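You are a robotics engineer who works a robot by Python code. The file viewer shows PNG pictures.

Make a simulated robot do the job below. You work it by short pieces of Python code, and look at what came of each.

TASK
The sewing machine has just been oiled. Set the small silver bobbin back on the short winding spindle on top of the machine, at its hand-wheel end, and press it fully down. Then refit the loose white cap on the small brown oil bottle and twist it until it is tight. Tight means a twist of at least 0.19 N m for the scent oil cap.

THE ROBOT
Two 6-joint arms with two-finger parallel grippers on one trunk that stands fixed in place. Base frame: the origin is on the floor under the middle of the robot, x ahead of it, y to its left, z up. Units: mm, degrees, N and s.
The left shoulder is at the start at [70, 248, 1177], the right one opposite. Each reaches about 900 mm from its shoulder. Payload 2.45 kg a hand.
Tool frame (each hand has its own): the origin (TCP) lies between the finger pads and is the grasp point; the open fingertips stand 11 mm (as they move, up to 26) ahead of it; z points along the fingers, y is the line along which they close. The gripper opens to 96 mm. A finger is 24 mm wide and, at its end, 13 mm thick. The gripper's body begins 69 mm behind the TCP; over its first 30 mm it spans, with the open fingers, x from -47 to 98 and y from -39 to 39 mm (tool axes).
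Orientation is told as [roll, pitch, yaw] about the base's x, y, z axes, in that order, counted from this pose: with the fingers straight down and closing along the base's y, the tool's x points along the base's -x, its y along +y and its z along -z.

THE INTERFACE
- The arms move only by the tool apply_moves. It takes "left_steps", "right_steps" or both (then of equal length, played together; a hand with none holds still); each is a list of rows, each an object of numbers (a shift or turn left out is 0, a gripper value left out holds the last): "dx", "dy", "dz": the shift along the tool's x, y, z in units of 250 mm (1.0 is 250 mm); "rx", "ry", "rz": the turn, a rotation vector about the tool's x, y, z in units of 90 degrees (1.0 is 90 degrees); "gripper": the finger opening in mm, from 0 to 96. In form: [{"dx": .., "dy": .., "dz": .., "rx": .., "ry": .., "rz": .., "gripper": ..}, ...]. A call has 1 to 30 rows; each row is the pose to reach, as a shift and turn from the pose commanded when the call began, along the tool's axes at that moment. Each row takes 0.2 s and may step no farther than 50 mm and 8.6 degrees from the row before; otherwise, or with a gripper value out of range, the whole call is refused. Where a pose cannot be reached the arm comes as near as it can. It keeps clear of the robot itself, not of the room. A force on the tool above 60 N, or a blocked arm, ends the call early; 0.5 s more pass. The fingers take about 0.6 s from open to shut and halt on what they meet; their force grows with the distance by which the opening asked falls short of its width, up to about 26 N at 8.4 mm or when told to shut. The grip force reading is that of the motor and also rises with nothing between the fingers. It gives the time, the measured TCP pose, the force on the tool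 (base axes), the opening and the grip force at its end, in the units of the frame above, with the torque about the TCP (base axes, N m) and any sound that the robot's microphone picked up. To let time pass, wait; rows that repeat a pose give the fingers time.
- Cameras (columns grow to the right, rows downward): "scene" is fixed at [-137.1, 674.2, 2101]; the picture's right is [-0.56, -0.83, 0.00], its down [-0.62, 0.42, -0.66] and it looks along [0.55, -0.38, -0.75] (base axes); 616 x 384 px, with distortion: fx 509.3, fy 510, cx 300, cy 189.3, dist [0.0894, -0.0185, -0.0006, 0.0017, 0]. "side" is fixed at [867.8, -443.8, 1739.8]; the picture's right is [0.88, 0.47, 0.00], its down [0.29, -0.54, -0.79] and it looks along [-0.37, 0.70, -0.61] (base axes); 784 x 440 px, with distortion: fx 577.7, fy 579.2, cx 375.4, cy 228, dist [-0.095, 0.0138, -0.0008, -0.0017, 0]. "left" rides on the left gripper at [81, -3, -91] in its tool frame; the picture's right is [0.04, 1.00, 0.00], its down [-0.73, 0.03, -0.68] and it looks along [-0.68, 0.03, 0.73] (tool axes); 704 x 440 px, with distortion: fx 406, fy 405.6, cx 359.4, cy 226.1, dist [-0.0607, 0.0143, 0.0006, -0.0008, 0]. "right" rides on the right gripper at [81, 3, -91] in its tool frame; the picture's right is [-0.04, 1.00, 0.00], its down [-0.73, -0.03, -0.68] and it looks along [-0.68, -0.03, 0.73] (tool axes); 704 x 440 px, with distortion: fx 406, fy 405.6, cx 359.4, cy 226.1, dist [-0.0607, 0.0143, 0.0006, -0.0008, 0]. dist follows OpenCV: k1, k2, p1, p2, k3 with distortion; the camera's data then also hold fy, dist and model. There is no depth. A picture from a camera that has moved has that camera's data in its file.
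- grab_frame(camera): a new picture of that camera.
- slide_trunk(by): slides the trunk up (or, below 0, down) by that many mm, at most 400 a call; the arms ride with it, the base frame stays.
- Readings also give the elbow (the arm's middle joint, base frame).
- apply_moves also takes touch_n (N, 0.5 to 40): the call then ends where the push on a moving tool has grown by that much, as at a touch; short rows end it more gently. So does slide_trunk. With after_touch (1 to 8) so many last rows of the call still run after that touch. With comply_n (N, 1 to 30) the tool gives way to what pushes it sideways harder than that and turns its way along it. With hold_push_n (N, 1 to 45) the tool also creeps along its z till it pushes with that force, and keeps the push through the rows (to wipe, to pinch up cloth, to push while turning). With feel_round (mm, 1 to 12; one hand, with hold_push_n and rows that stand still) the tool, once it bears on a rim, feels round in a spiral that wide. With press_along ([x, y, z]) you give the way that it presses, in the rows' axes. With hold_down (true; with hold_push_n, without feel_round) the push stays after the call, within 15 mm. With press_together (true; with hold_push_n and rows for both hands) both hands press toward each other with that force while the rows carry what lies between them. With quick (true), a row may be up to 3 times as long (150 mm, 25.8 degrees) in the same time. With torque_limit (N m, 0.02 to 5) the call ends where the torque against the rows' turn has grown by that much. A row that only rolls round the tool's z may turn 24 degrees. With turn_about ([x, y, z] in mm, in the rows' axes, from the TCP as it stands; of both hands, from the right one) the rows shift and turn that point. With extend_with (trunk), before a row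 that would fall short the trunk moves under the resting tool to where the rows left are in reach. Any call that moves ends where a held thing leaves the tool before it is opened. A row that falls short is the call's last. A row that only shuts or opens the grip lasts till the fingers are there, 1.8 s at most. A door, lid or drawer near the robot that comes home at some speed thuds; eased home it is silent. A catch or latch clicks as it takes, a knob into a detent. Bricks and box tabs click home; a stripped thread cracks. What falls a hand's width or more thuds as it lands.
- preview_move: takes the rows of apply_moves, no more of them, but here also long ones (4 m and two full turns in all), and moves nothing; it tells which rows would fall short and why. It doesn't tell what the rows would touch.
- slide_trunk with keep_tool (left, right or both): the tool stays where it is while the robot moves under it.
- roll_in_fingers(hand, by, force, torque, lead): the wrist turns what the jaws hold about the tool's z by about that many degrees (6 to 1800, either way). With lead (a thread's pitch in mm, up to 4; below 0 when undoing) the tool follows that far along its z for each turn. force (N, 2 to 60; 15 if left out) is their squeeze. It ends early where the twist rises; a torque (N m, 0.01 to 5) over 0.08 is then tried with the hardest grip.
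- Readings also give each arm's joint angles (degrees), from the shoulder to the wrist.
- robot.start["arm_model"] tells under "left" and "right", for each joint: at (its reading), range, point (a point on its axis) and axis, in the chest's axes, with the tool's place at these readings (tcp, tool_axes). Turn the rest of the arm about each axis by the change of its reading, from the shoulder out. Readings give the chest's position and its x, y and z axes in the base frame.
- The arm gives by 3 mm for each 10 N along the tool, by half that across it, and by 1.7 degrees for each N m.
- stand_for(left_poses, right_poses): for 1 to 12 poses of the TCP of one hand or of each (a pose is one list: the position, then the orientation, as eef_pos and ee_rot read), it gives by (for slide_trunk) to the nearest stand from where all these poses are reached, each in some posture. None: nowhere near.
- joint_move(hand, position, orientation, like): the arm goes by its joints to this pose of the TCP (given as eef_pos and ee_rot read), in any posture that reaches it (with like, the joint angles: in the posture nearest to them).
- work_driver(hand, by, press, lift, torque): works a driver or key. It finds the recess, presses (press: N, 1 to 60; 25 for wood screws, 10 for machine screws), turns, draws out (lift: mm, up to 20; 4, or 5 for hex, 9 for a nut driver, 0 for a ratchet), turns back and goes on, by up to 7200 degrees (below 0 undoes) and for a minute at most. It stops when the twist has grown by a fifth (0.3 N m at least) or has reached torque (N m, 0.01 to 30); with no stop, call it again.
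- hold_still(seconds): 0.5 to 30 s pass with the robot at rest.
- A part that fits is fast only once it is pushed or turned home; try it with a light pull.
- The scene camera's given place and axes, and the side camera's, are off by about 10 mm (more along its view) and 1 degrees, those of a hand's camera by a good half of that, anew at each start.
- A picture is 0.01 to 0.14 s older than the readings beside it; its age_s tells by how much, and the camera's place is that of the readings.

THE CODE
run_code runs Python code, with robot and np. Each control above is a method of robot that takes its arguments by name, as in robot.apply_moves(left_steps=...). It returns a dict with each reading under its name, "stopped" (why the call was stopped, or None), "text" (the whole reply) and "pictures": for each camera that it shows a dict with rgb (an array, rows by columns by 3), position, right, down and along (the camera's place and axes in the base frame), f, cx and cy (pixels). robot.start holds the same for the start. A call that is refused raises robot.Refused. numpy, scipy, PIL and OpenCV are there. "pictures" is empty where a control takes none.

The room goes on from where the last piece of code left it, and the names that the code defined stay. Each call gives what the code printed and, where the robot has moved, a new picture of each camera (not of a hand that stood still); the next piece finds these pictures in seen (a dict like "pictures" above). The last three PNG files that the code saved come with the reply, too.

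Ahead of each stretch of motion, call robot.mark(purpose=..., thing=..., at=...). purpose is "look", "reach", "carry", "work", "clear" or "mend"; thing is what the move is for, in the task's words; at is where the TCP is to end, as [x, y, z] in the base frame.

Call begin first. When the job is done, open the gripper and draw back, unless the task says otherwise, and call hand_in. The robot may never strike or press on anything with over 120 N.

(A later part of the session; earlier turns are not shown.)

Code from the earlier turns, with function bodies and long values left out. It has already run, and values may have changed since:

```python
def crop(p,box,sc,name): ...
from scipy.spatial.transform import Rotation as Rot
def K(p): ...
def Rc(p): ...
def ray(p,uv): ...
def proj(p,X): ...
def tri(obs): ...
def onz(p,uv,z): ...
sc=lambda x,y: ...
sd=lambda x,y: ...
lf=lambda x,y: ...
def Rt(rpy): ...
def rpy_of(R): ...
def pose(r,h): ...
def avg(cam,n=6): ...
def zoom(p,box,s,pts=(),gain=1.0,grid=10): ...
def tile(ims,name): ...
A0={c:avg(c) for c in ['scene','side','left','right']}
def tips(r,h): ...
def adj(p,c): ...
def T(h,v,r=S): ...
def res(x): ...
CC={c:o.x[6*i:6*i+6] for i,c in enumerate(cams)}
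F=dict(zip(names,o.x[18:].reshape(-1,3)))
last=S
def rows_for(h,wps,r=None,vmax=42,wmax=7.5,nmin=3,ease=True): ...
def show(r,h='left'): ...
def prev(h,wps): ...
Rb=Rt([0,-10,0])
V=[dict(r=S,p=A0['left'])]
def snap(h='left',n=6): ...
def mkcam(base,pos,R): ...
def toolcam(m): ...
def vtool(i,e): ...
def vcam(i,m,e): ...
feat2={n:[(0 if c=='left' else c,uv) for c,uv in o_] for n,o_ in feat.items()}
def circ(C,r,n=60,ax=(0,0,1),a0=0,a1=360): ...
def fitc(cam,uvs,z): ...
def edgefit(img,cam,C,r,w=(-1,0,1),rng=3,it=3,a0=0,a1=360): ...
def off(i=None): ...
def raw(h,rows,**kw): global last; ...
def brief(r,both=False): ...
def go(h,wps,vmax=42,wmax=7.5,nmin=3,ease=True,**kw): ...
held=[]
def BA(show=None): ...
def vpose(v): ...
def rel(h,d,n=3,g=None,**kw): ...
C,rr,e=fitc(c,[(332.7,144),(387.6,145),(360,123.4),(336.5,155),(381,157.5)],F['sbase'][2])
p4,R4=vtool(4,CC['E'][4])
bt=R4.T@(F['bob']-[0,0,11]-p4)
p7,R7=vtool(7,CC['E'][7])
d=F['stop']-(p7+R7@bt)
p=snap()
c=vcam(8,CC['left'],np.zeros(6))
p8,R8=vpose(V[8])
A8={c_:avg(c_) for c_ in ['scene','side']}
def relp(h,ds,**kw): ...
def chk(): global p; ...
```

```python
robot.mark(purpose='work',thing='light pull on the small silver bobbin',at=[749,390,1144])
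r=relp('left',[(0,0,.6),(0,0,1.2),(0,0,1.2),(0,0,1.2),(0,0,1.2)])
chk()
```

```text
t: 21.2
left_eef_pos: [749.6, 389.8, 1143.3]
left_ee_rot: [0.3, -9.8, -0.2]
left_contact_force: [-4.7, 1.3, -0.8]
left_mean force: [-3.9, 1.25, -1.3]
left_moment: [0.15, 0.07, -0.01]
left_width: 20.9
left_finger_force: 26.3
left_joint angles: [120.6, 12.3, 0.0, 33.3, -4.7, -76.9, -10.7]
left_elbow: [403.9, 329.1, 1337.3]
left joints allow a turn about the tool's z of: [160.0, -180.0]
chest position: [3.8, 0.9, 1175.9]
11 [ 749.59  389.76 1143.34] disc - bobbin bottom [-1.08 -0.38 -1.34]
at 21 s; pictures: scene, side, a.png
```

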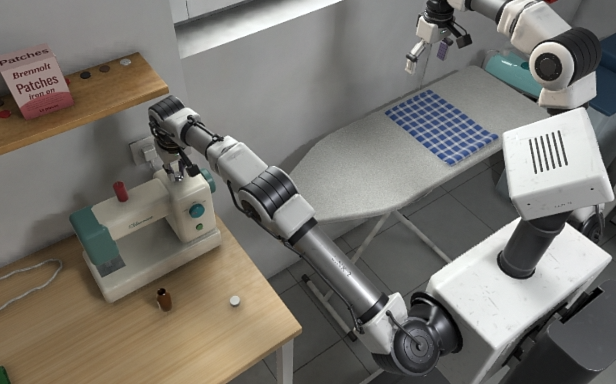

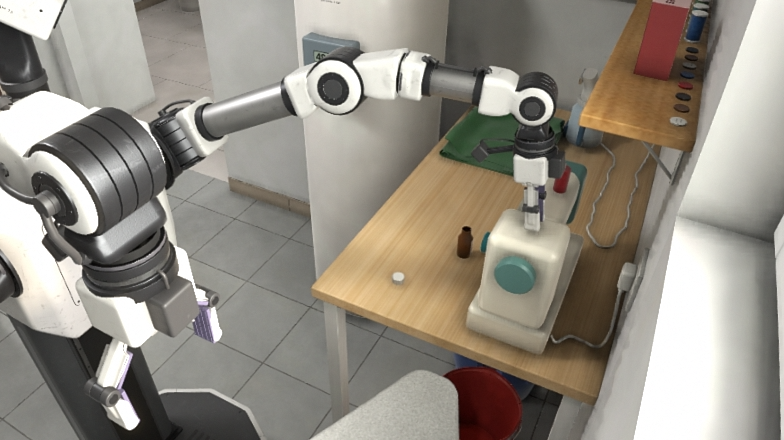

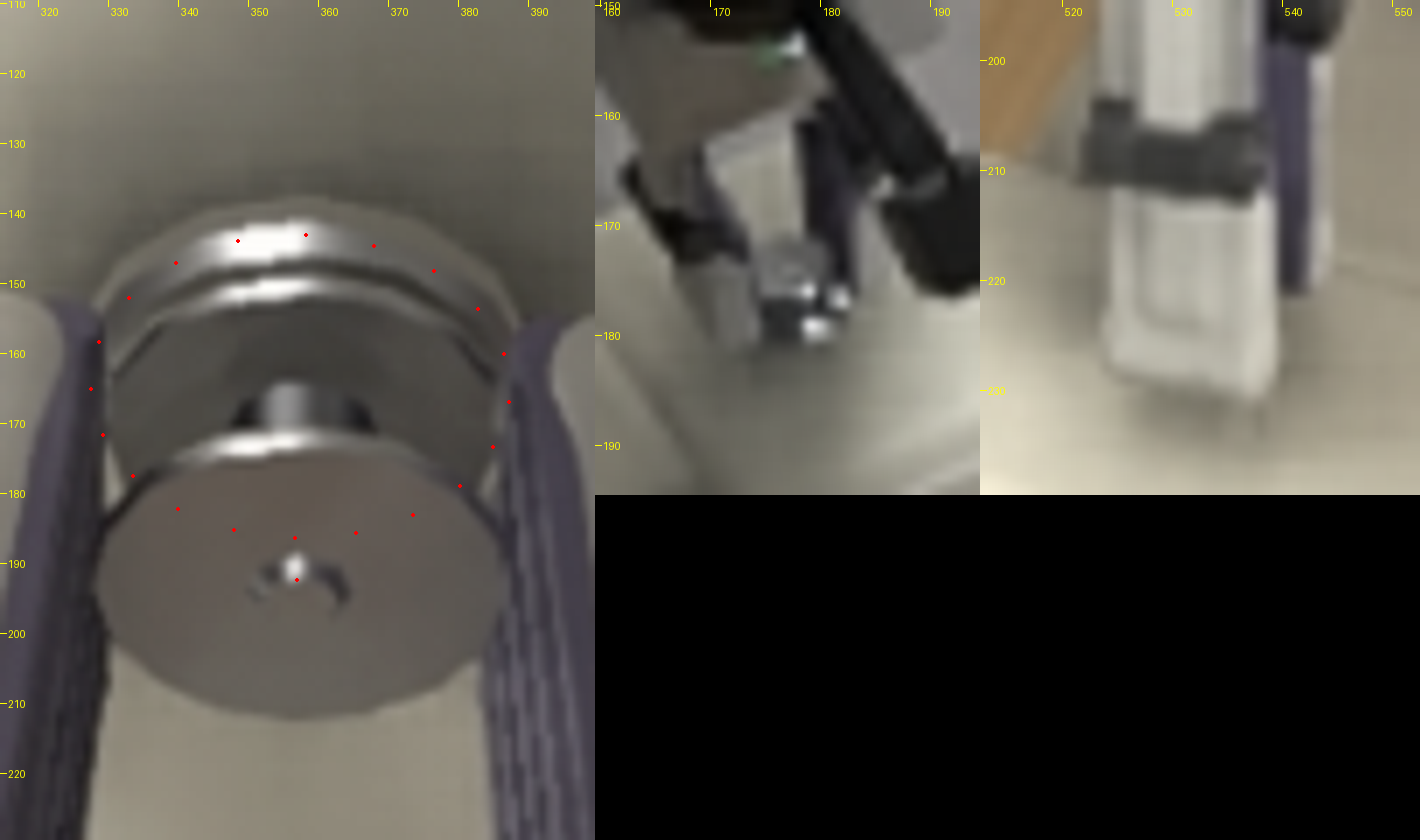

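```python
for yaw,t in ((55,-60),(70,-75),(45,-45)):
    print(robot.stand_for(right_poses=[[585,549,895,0,t,yaw]])['text'])
Rcap=Rt([0,0,90])
prev('left',[((745,390,1172),Rb),((620,392,1165),Rt([0,-7,25])),((490,398,930),Rcap),((490,398,887),Rcap),((540,470,1000),Rt([0,0,110])),((585,549,985),Rt([0,0,130])),((585,549,950),Rt([0,0,130])),((585,549,950),Rt([0,0,45])),((585,549,950),Rt([0,0,-45])),((585,549,950),Rt([0,0,-135]))])
cs=adj(A0['scene'],CC['scene']);cd=adj(A0['side'],CC['side']);c0=vcam(0,CC['left'],CC['E'][0]);c5=vcam(5,CC['left'],CC['E'][5])
print('logo end',tri([(c0,lf(570,516)),(c5,(526,132))]),'logo start',tri([(c0,lf(722,528)),(c5,(616,141))]))
print('head lower corner',tri([(c0,lf(742,416)),(c5,(645,72))]))
```

```text
by: None
by: None
by: None
every row is in reach
logo end (array([ 704.9 ,  490.51, 1069.75]), [0.3, 0.3]) logo start (array([ 705.23,  545.16, 1072.96]), [0.2, 0.2])
head lower corner (array([729.97, 633.53, 949.02]), [1.0, 1.0])
at 21 s; pictures: scene, side
```

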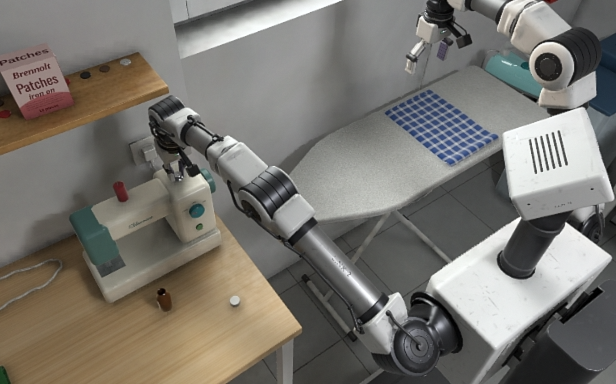

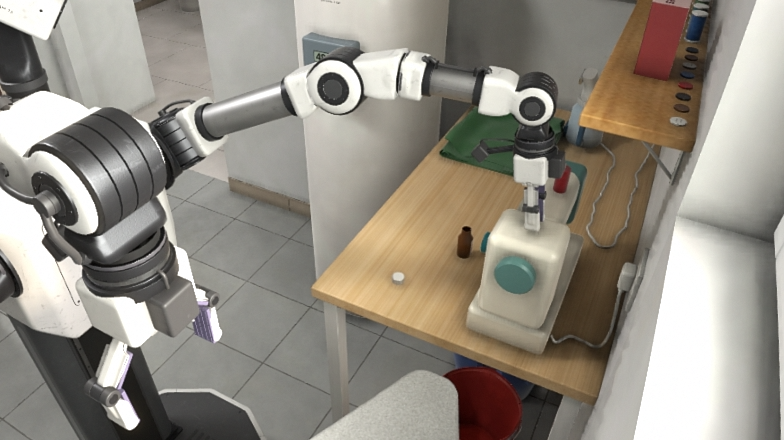

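```python
robot.mark(purpose='clear',thing='small silver bobbin',at=[741,390,1170])
r=relp('left',[(0,0,0,42),(-1,0,6,42),(-4,0,17,42),(-9,0,28,42)])
pb=snap()
zoom(pb,(315,90,400,190),8,gain=1.2).save('a.png')
robot.mark(purpose='reach',thing='white cap',at=[490,397.6,887.5])
r=go('left',[((630,392,1160),Rt([0,-7,25]),None),((510,397,1010),Rt([0,-1,76]),None),((490,397.6,925),Rcap,None)])
p=snap();i=len(V)-1
c=vcam(i,CC['left'],np.zeros(6));print(i,vpose(V[i])[0],proj(c,[F['cap'],F['mouth']]))
zoom(p,(280,50,440,230),5,proj(c,circ(F['cap'],12.8)),gain=1.2).save('b.png')
```

```text
t: 23.6
left_eef_pos: [740.2, 390.4, 1173.5]
left_ee_rot: [-0.1, -10.4, -0.2]
left_contact_force: [-0.4, 0.1, 0.4]
left_moment: [-0.01, -0.01, 0.01]
left_width: 41.6
left_finger_force: 0.1
left_joint angles: [123.8, 12.6, 0.0, 34.3, -4.9, -78.5, -10.8]
left_elbow: [394.0, 328.0, 1357.1]
left joints allow a turn about the tool's z of: [160.0, -180.0]
chest position: [4.0, 0.5, 1175.9]
t: 27.3
left_eef_pos: [490.2, 396.9, 926.2]
left_ee_rot: [0.2, 0.0, 89.9]
left_contact_force: [0.2, -0.3, 0.2]
left_moment: [0.0, 0.02, 0.0]
left_width: 41.6
left_finger_force: 0.2
left_joint angles: [136.8, 30.1, 0.0, 110.9, -46.8, -30.2, 110.9]
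left_elbow: [315.1, 436.8, 1391.9]
left joints allow a turn about the tool's z of: [280.0, -60.0]
chest position: [3.7, 0.9, 1175.9]
13 [490.51 396.38 925.5 ] [[359.12 146.16]
 [179.82 434.86]]
at 27 s; pictures: scene, left, side, a.png, b.png
```

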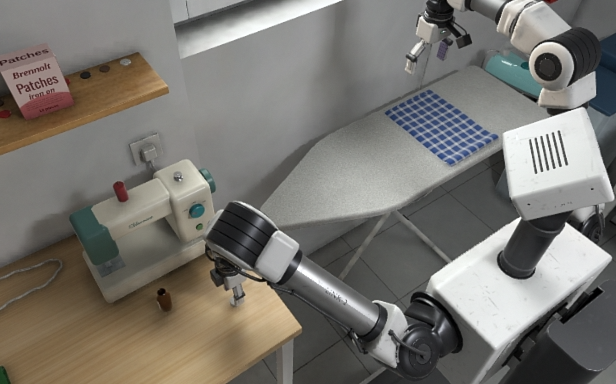

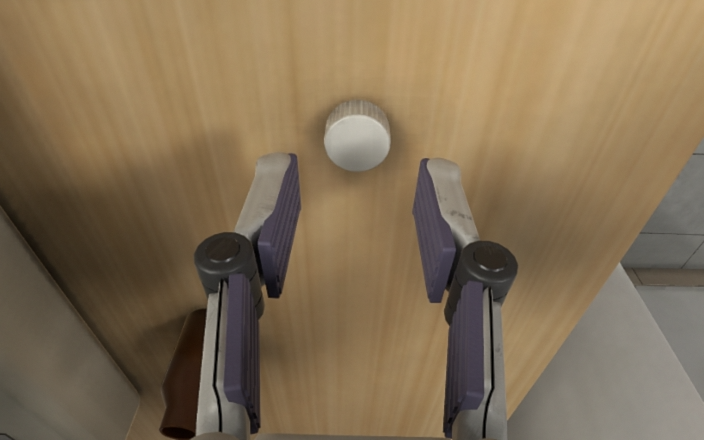

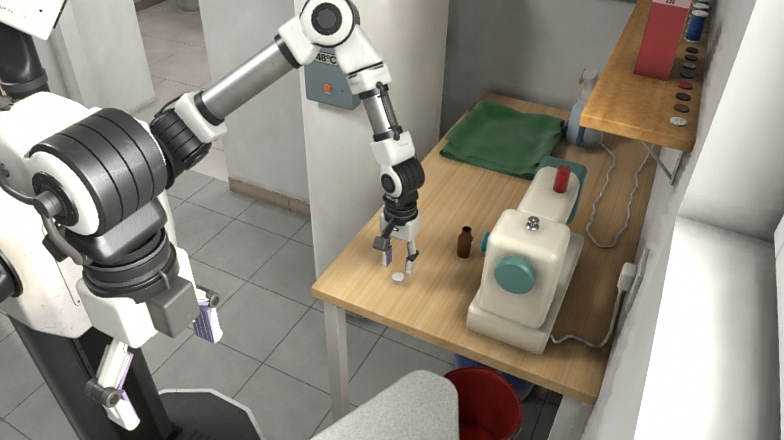

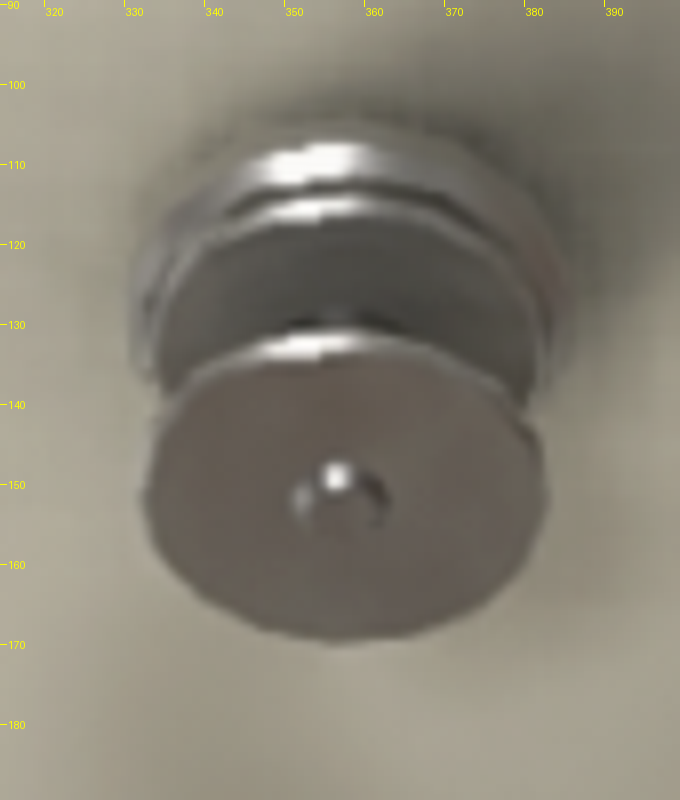

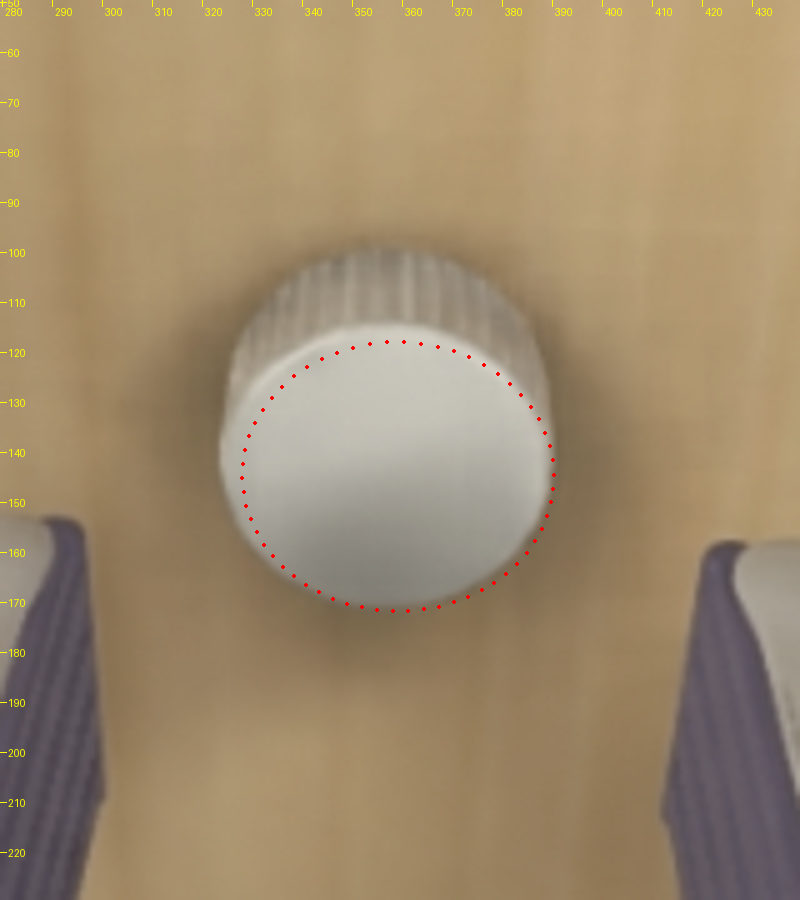

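```python
C,rr,e,uv=edgefit(p['rgb'],c,F['cap']+[1,-1,0],13,w=(-.6,0,1));print(C,rr,e,proj(c,C))
feat2['cap'].append((13,tuple(proj(c,C)[0])))
BA(['cap','mouth'])
p13,R13=vtool(13,CC['E'][13]);tgt=np.r_[F['cap'][:2],F['cap'][2]-13+2+26.2];print(tgt,tgt-p13)
r=go('left',[(tgt+off(),Rcap,38)],vmax=12)
p=snap();i=len(V)-1
c=vcam(i,CC['left'],np.zeros(6));print(i,vpose(V[i])[0],proj(c,[F['cap'],F['mouth']]))
C,rr,e,uv=edgefit(p['rgb'],c,F['cap'],13,w=(-.6,0,1),rng=2);print(C,rr,e,proj(c,C))
zoom(p,(280,120,440,260),6,proj(c,circ(F['cap'],12.8)),gain=1.2).save('b.png')
```

```text
[490.88 396.63 872.25] 13.356619124395483 0.10785314592972917 [[356.77 144.13]]
cost 27.25930511764473 
mount [ 1.66 -4.87 -4.48 -0.04 -0.39 -0.17] [0.31 0.54 0.72 0.17 0.13 0.1 ] pad [24.14 42.22] [[10.859233820269282, 0.051949714526534796, 2.9579576842446778], [24.718044427475817, -0.03475200066023677, 3.5104857172812527], [25.784553521704446, 0.14191415615796668, 3.64105493089264]] 
 [[-0.    0.   -0.   -0.   -0.   -0.  ]
 [ 0.   -0.    0.   -0.    0.    0.  ]
 [-0.   -0.    0.   -0.    0.    0.  ]
 [-0.27  0.11  0.07  0.    0.01  0.  ]]
cap [490.56 397.3  871.69] [0.47 0.46 0.65]
mouth [585.35 549.01 933.57] [0.81 0.93 1.29]
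[490.56 397.3  886.89] [  0.33   0.81 -38.67]
t: 28.5
left_eef_pos: [490.0, 398.1, 885.6]
left_ee_rot: [-0.2, 0.0, 90.5]
left_contact_force: [0.6, 0.8, 0.2]
left_moment: [0.02, -0.02, -0.03]
left_width: 39.0
left_finger_force: 0.2
left_joint angles: [130.9, 29.8, 0.0, 109.7, -49.6, -25.1, 113.8]
left_elbow: [337.0, 433.5, 1368.2]
left joints allow a turn about the tool's z of: [280.0, -60.0]
chest position: [4.5, 1.3, 1176.9]
14 [490.78 398.02 885.09] [[357.84 204.31]
 [149.64 516.12]]
[490.81 396.59 871.69] 13.333862089781467 0.0853599810839056 [[357.18 202.64]]
at 28 s; pictures: scene, left, side, b.png
```

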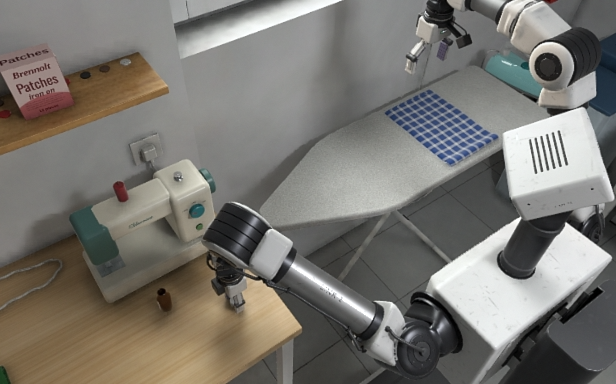

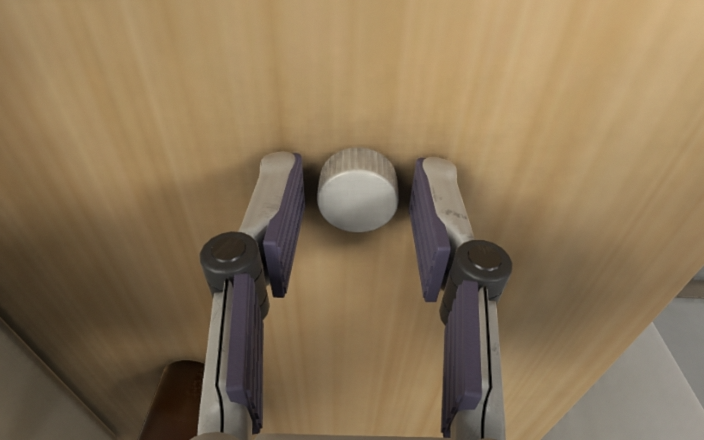

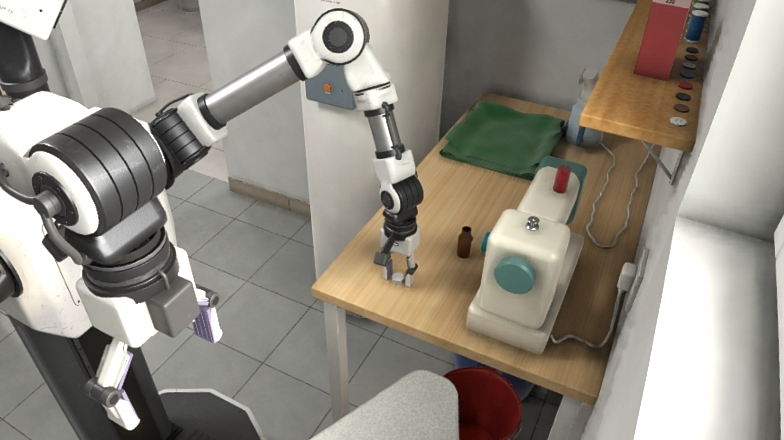

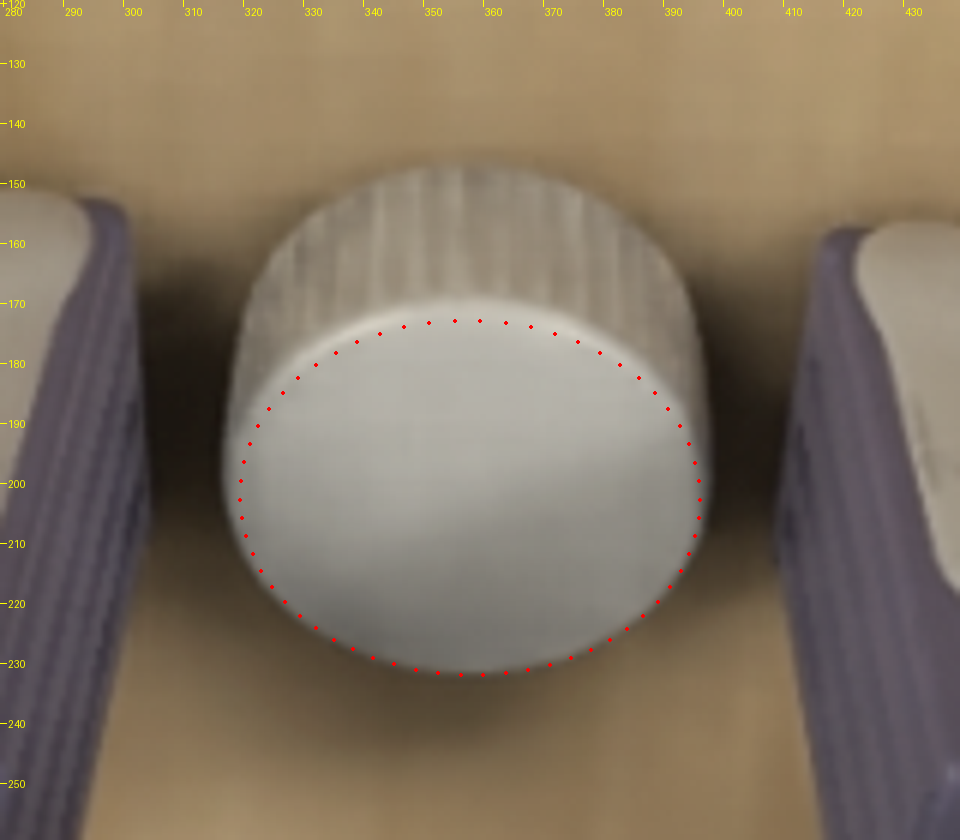

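```python
r=relp('left',[(0,-.7,.8,33),(0,-.7,.8,28),(0,-.7,.8,0)])
p=snap();i=len(V)-1
c=vcam(i,CC['left'],np.zeros(6));print(i,vpose(V[i])[0],proj(c,[F['cap']]))
zoom(p,(280,120,440,260),6,proj(c,np.vstack([circ(F['cap'],12.8),circ(F['cap']-[0,0,13],13.5)])),gain=1.2).save('b.png')
```

```text
t: 29.6
left_eef_pos: [490.7, 397.2, 886.1]
left_ee_rot: [0.1, 0.2, 90.4]
left_contact_force: [0.0, -0.6, -0.1]
left_mean force: [-0.08, -0.28, 0.88]
left_moment: [-0.02, -0.02, 0.0]
left_width: 27.5
left_finger_force: 24.5
left_joint angles: [131.0, 29.7, 0.0, 109.7, -49.1, -25.3, 113.3]
left_elbow: [337.9, 433.9, 1369.6]
left joints allow a turn about the tool's z of: [280.0, -60.0]
chest position: [4.6, 1.3, 1176.8]
15 [490.83 396.79 886.28] [[357.72 204.96]]
at 30 s; pictures: scene, left, side, b.png
```

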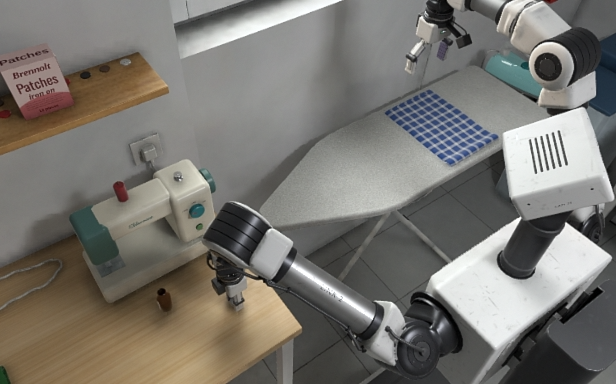

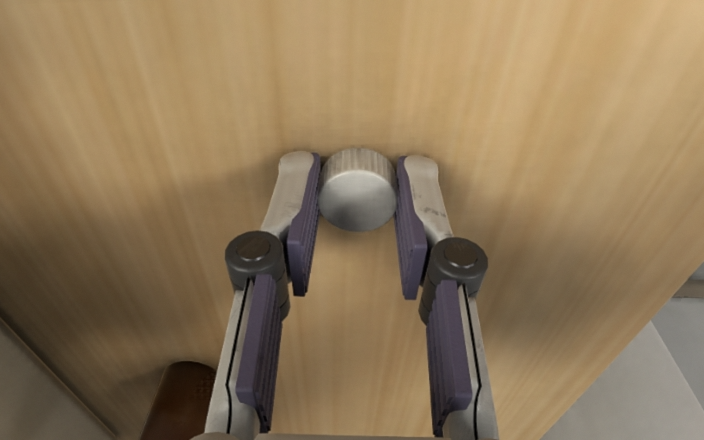

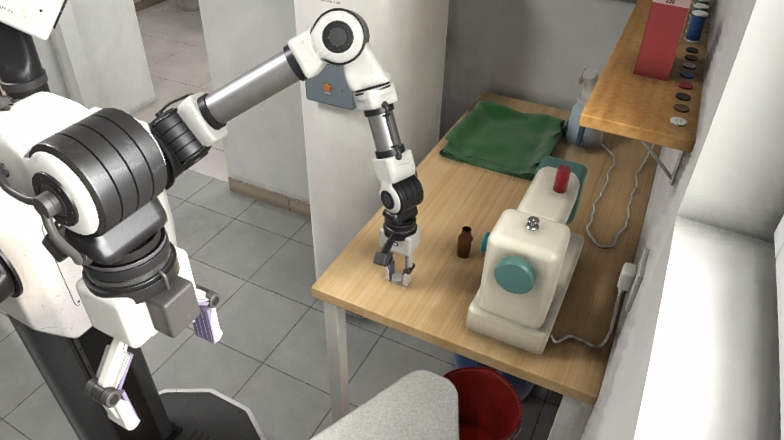

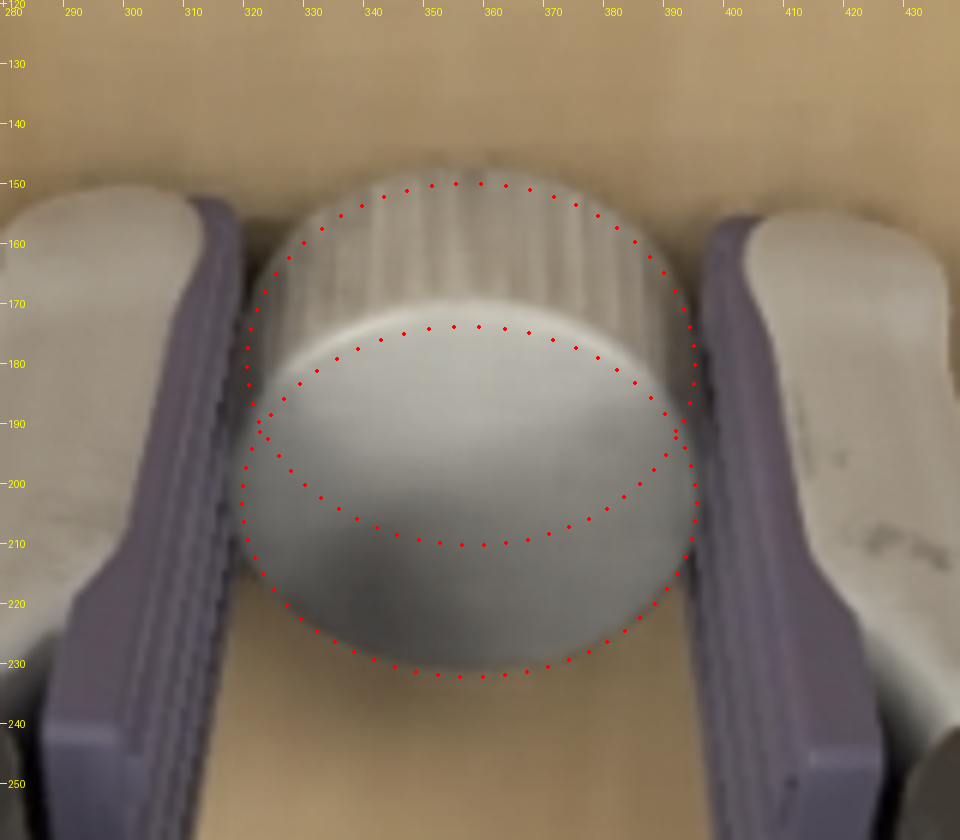

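```python
robot.mark(purpose='carry',thing='white cap onto the brown oil bottle',at=[585.3,549,954])
Rbo=Rt([0,0,138])
r=go('left',[((494,403,930),Rt([0,0,95]),None),((545,485,998),Rt([0,0,120]),None),((585.3,549,993),Rbo,None)],vmax=35)
p=snap();i=len(V)-1
c=vcam(i,CC['left'],np.zeros(6));print(i,vpose(V[i])[0],proj(c,[F['mouth']]))
A16={c_:avg(c_) for c_ in ['scene','side']}
tile([zoom(p,(300,20,420,240),5,proj(c,circ(F['mouth'],10,20)),gain=1.8),zoom(A16['side'],(440,180,495,265),10)],'b.png')
```

```text
t: 32.4
left_eef_pos: [582.9, 549.3, 995.3]
left_ee_rot: [-0.4, 0.2, 137.7]
left_contact_force: [0.2, -0.5, 0.5]
left_moment: [0.0, 0.02, 0.03]
left_width: 27.5
left_finger_force: 24.8
left_joint angles: [132.0, 37.0, 0.0, 72.9, -29.0, -55.8, 125.5]
left_elbow: [312.6, 476.3, 1356.1]
left joints allow a turn about the tool's z of: [290.0, -40.0]
chest position: [4.6, 1.7, 1176.9]
16 [584.23 548.89 994.88] [[357.38 132.06]]
at 32 s; pictures: scene, left, side, b.png
```

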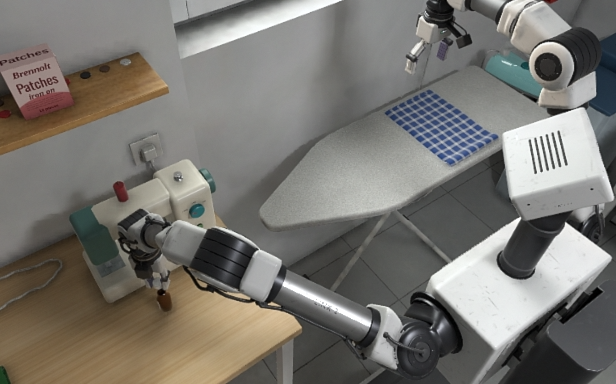

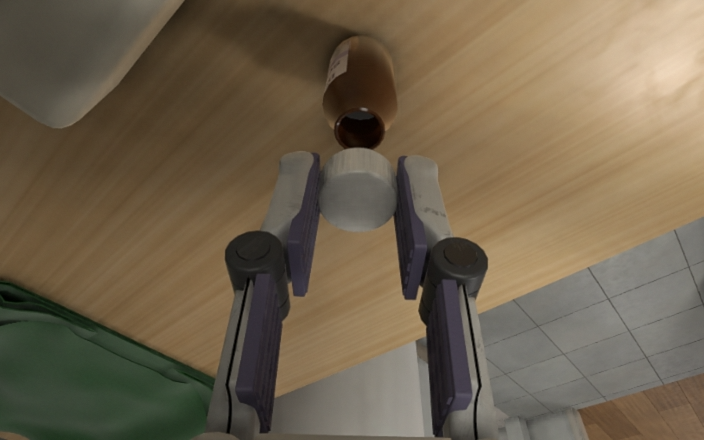

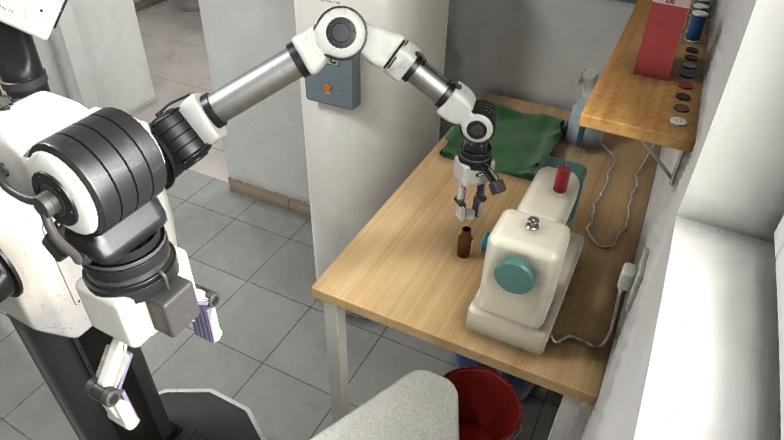

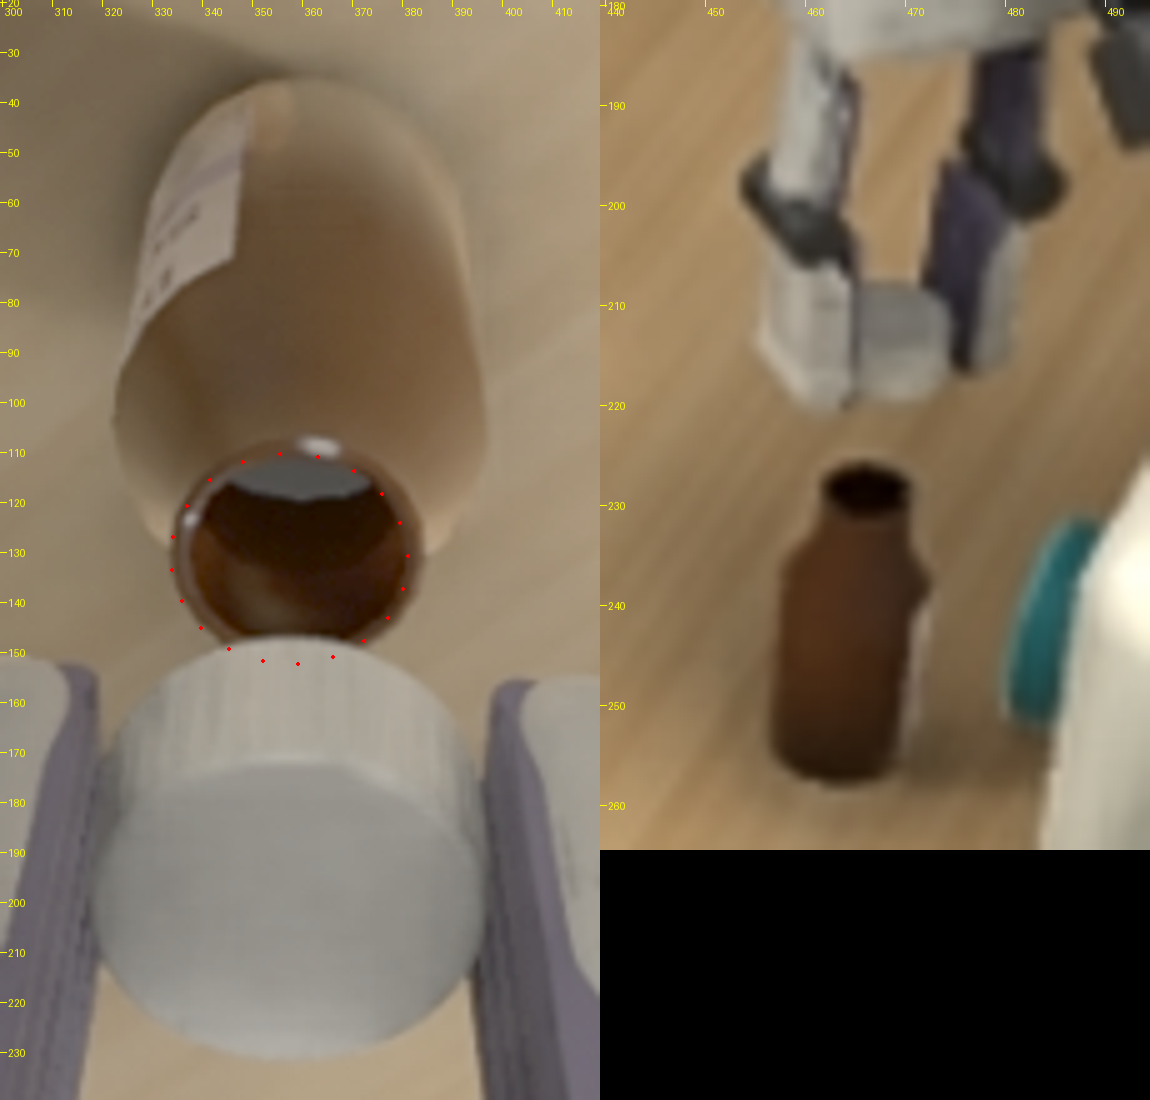

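```python
C,rr,e=fitc(c,[(337.8,130),(381.3,131),(359,111),(344.5,115.5),(374,116),(346,146),(374,145.5)],F['mouth'][2]);print(C,rr,e,proj(c,C))
feat2['mouth']=[('scene',sc(188,849)),('side',(466,228.5)),(0,lf(697,43)),(16,tuple(proj(c,C)[0]))]
feat2['cap']+=[(14,(357.2,203.3)),(15,(357.4,203.3))]
BA(['cap','mouth'])
p15,R15=vtool(15,CC['E'][15]);ct=R15.T@(F['cap']-[0,0,13]-p15);cax=R15.T@[0,0,1.]
p16,R16=vtool(16,CC['E'][16]);d=F['mouth']-(p16+R16@ct);print('cap in tool',ct,'axis',R16@cax,'offset',d)
r=relp('left',[(d[0]*k,d[1]*k,(d[2]+7)*s) for k,s in((.3,.15),(.7,.42),(1,.7),(1,.9),(1,1))])
p=snap();i=len(V)-1
c=vcam(i,CC['left'],np.zeros(6));pp,RR=vpose(V[i]);print(i,pp,F['mouth']-(pp+RR@ct))
def botpts(c,M=None):
    M=F['mouth'] if M is None else M
    return proj(c,np.vstack([circ(M,10.7,24),circ([M[0],M[1],909],17.3,30),circ([M[0],M[1],861],17.3,30)]))
tile([zoom(V[16]['p'],(310,20,410,200),5,botpts(vcam(16,CC['left'],CC['E'][16])),gain=1.8),zoom(p,(310,40,410,220),5,botpts(c),gain=1.8),zoom(avg('side'),(445,190,490,265),10)],'b.png')
```

```text
[585.1  548.1  933.57] 9.29042628169311 0.07218013616558824 [[359.41 131.23]]
cost 27.985540844919033 
mount [ 1.71 -4.86 -4.48 -0.05 -0.41 -0.2 ] [0.3  0.53 0.61 0.16 0.12 0.09] pad [24.14 42.22] [[10.841267291657871, 0.045103821759112685, 2.9512831670752897], [24.689263820191936, -0.04009788188628193, 3.502542177790481], [25.755928457304343, 0.13804893540342528, 3.63443600067647]] 
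 [[-0.2  -0.1  -0.06 -0.    0.01  0.  ]
 [-0.12  0.05  0.04  0.    0.   -0.  ]
 [-0.03  0.22  0.18  0.    0.   -0.  ]
 [ 0.11  0.24  0.04  0.01 -0.    0.  ]]
cap [490.68 397.08 871.58] [0.3  0.37 0.58]
mouth [585.23 548.42 933.6 ] [0.5  0.64 1.07]
cap in tool [-0.17  0.07 27.88] axis [-0.01 -0.01  1.  ] offset [  0.86  -0.84 -33.44]
t: 33.7
left_eef_pos: [585.4, 548.5, 967.6]
left_ee_rot: [-0.3, 0.2, 137.7]
left_contact_force: [-0.5, -1.3, 0.0]
left_moment: [0.01, 0.02, 0.0]
left_width: 27.5
left_finger_force: 24.7
left_joint angles: [128.9, 36.9, 0.0, 72.8, -28.0, -52.9, 125.0]
left_elbow: [323.4, 473.8, 1340.7]
left joints allow a turn about the tool's z of: [290.0, -40.0]
chest position: [4.8, 1.8, 1176.9]
17 [585.67 548.43 967.75] [-0.44 -0.09 -6.28]
at 34 s; pictures: scene, left, side, b.png
```

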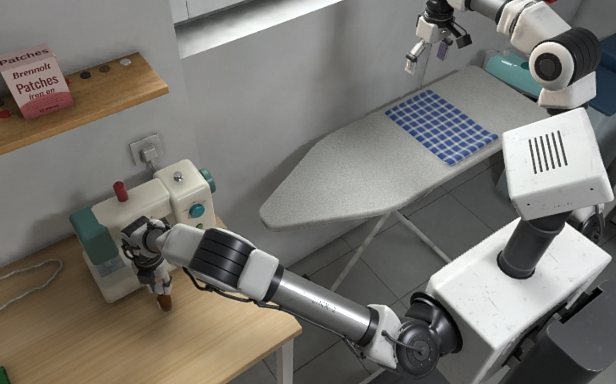

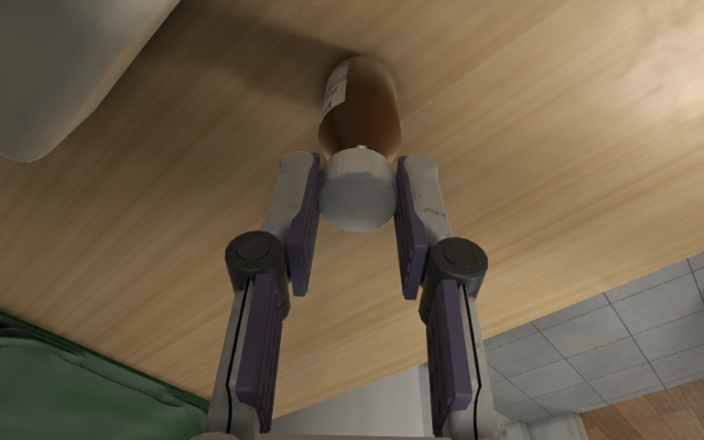

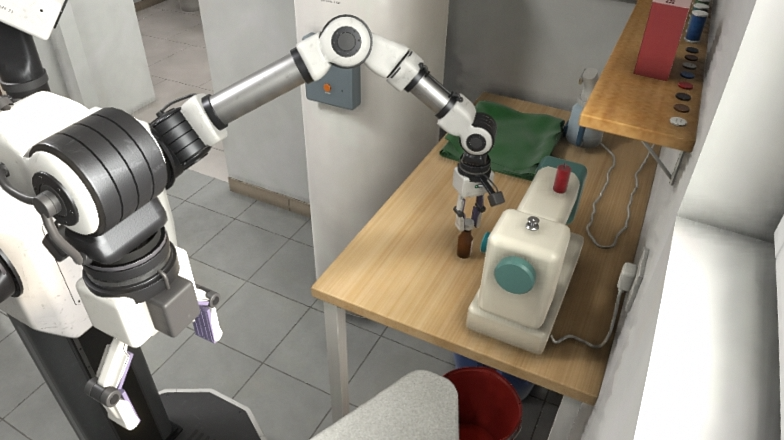

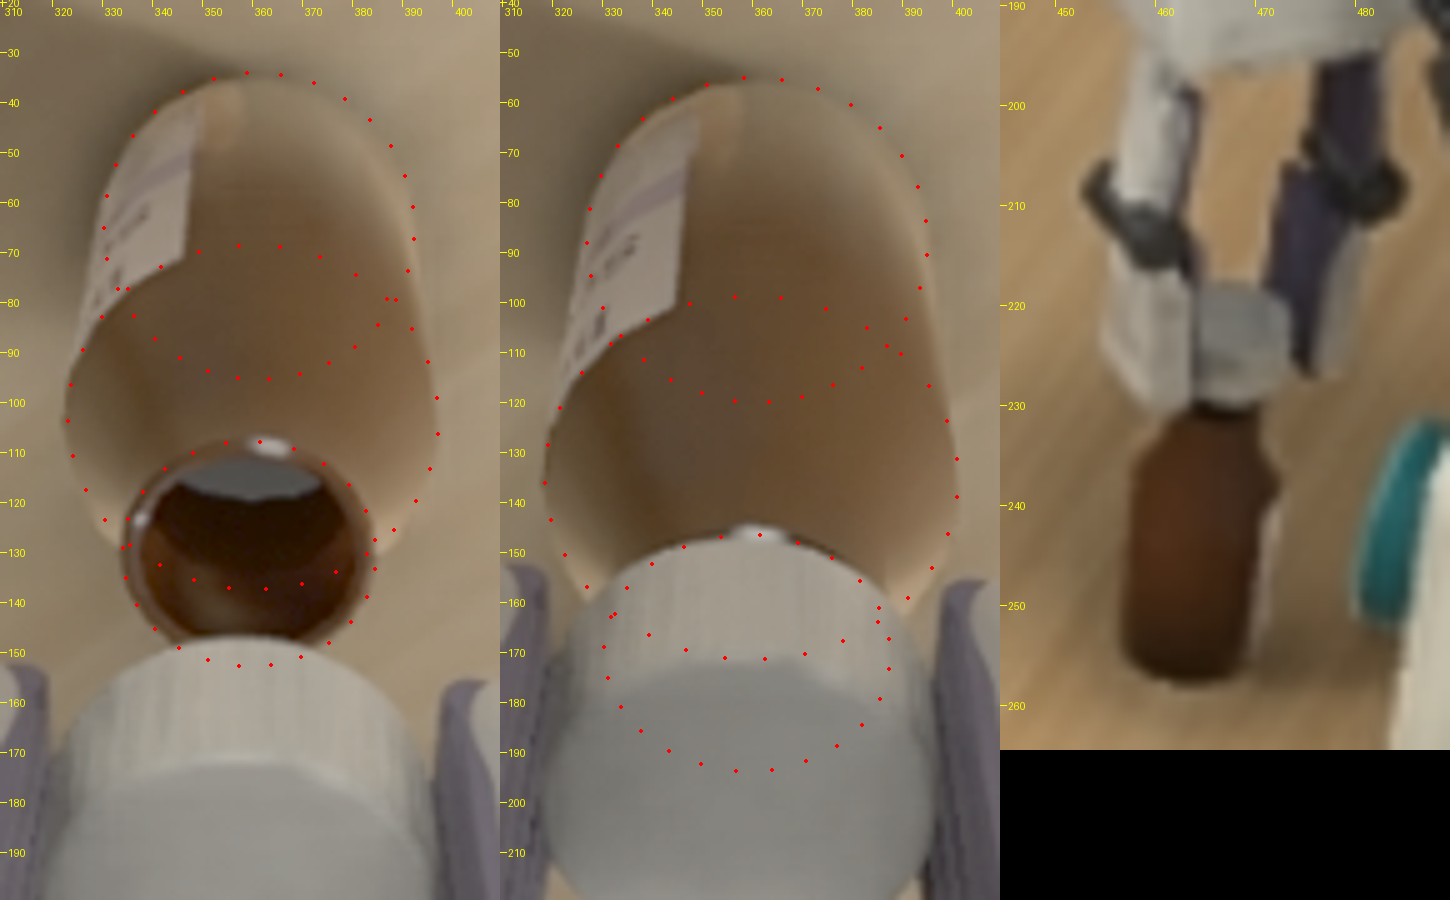

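```python
p0,R=pose(last,'left');Rm=vpose(V[-1])[1];print(rpy_of(Rm),rpy_of(vpose(V[-2])[1]))
rv=np.degrees(Rot.from_matrix(Rm.T@Rt([0,0,rpy_of(Rm)[2]])).as_rotvec())/90
rows=[]
for k,z in enumerate(np.arange(2,20,1.5)):
    q=R.T@np.array([-.5,-.2,-z])/250
    rows.append(dict(dx=float(q[0]),dy=float(q[1]),dz=float(q[2]),rx=float(rv[0]),ry=float(rv[1])))
r=raw('left',rows,touch_n=2.5)
def chk2():
    global p
    p=snap();i=len(V)-1
    c=vcam(i,CC['left'],np.zeros(6));pp,RR=vpose(V[i]);print(i,pp,rpy_of(RR),'mouth - cap bottom',F['mouth']-(pp+RR@ct))
    tile([zoom(p,(305,50,415,240),5,botpts(c),gain=1.8),zoom(avg('side'),(445,190,490,265),10),zoom(avg('scene'),(145,260,185,320),10,gain=1.3)],'b.png')
chk2()
```

```text
[ -0.28   0.24 137.72] [ -0.37   0.22 137.73]
t: 35.6
left_eef_pos: [584.5, 547.4, 960.7]
left_ee_rot: [-0.2, -0.3, 137.7]
left_contact_force: [-0.4, -0.4, 1.5]
left_moment: [0.0, 0.0, 0.0]
left_width: 27.5
left_finger_force: 24.5
left_joint angles: [127.9, 36.6, 0.0, 72.8, -28.0, -52.3, 125.1]
left_elbow: [323.1, 471.1, 1338.6]
left joints allow a turn about the tool's z of: [290.0, -40.0]
chest position: [4.7, 1.5, 1176.9]
stopped in row 7 (left hand): the force on the tool changed by as much as was asked; the commanded pose now lies on the row's line, as far along as the tool got
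18 [585.02 547.11 960.15] [ -0.22  -0.22 137.75] mouth - cap bottom [0.39 1.1  1.32]
at 36 s; pictures: scene, left, side, b.png
```

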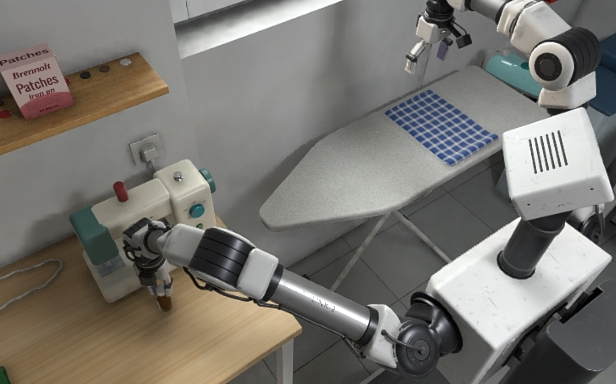

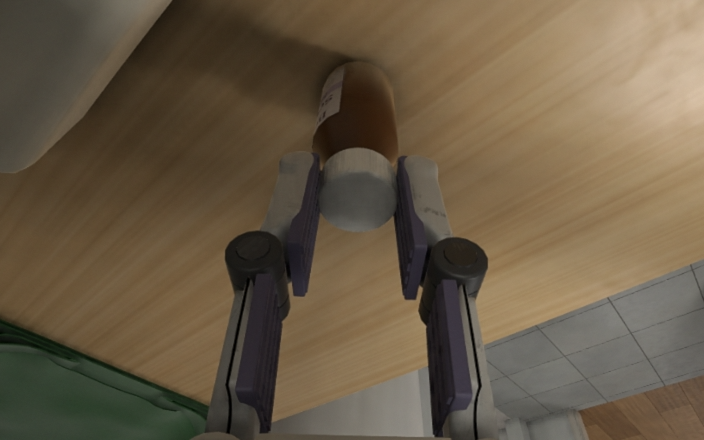

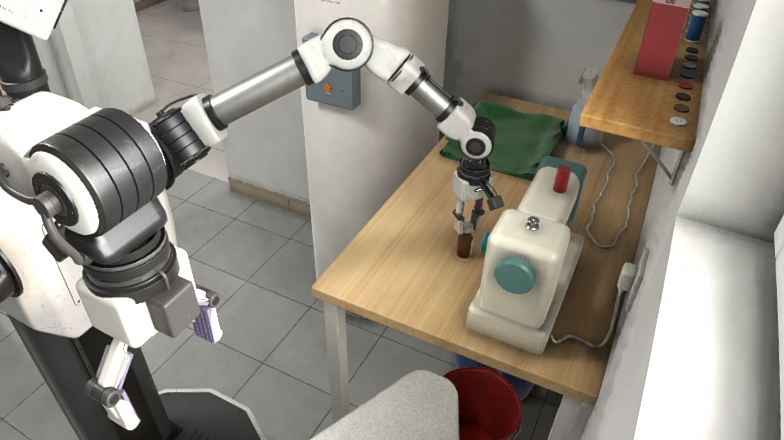

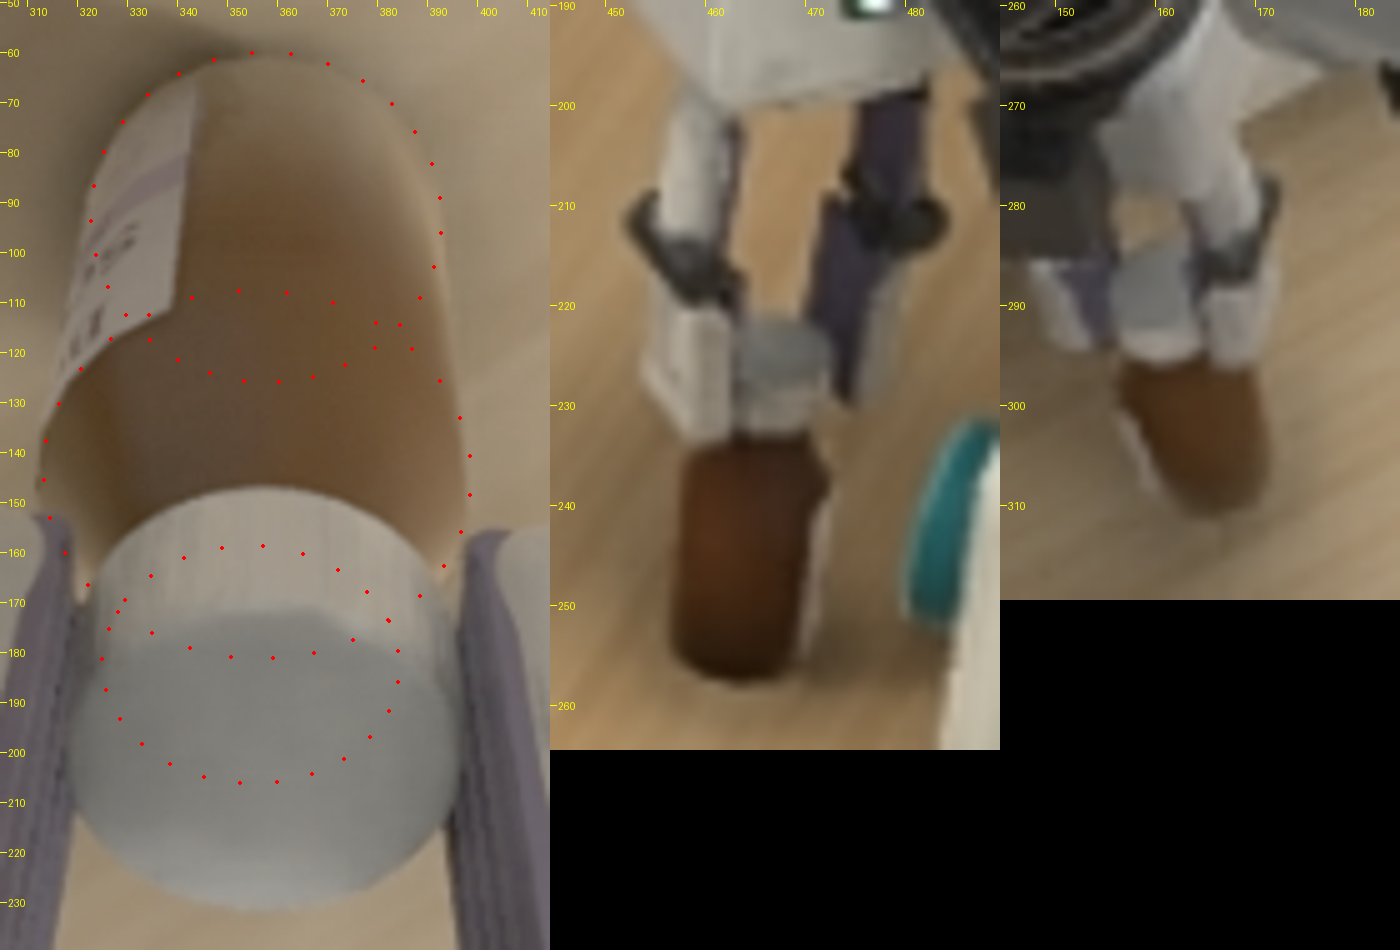

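```python
r=relp('left',[(0.1,0.2,1.2),(.5,1.2,1.2),(.5,1.2,0)]+[(.5,1.2,-z) for z in np.arange(1.2,11,1.2)],touch_n=3)
chk2()
```

```text
t: 38.7
left_eef_pos: [586.1, 550.2, 953.2]
left_ee_rot: [-0.2, -0.2, 137.7]
left_contact_force: [0.4, 0.3, 1.2]
left_moment: [-0.04, -0.01, 0.01]
left_width: 27.5
left_finger_force: 24.5
left_joint angles: [126.7, 36.7, 0.0, 72.3, -27.4, -51.6, 124.6]
left_elbow: [329.2, 472.3, 1327.4]
left joints allow a turn about the tool's z of: [290.0, -40.0]
chest position: [4.7, 1.5, 1176.8]
stopped in row 12 (left hand): the force on the tool changed by as much as was asked; the commanded pose now lies on the row's line, as far along as the tool got
19 [586.3  549.78 952.55] [ -0.19  -0.17 137.74] mouth - cap bottom [-0.9  -1.54  8.92]
at 39 s; pictures: scene, left, side, b.png
```

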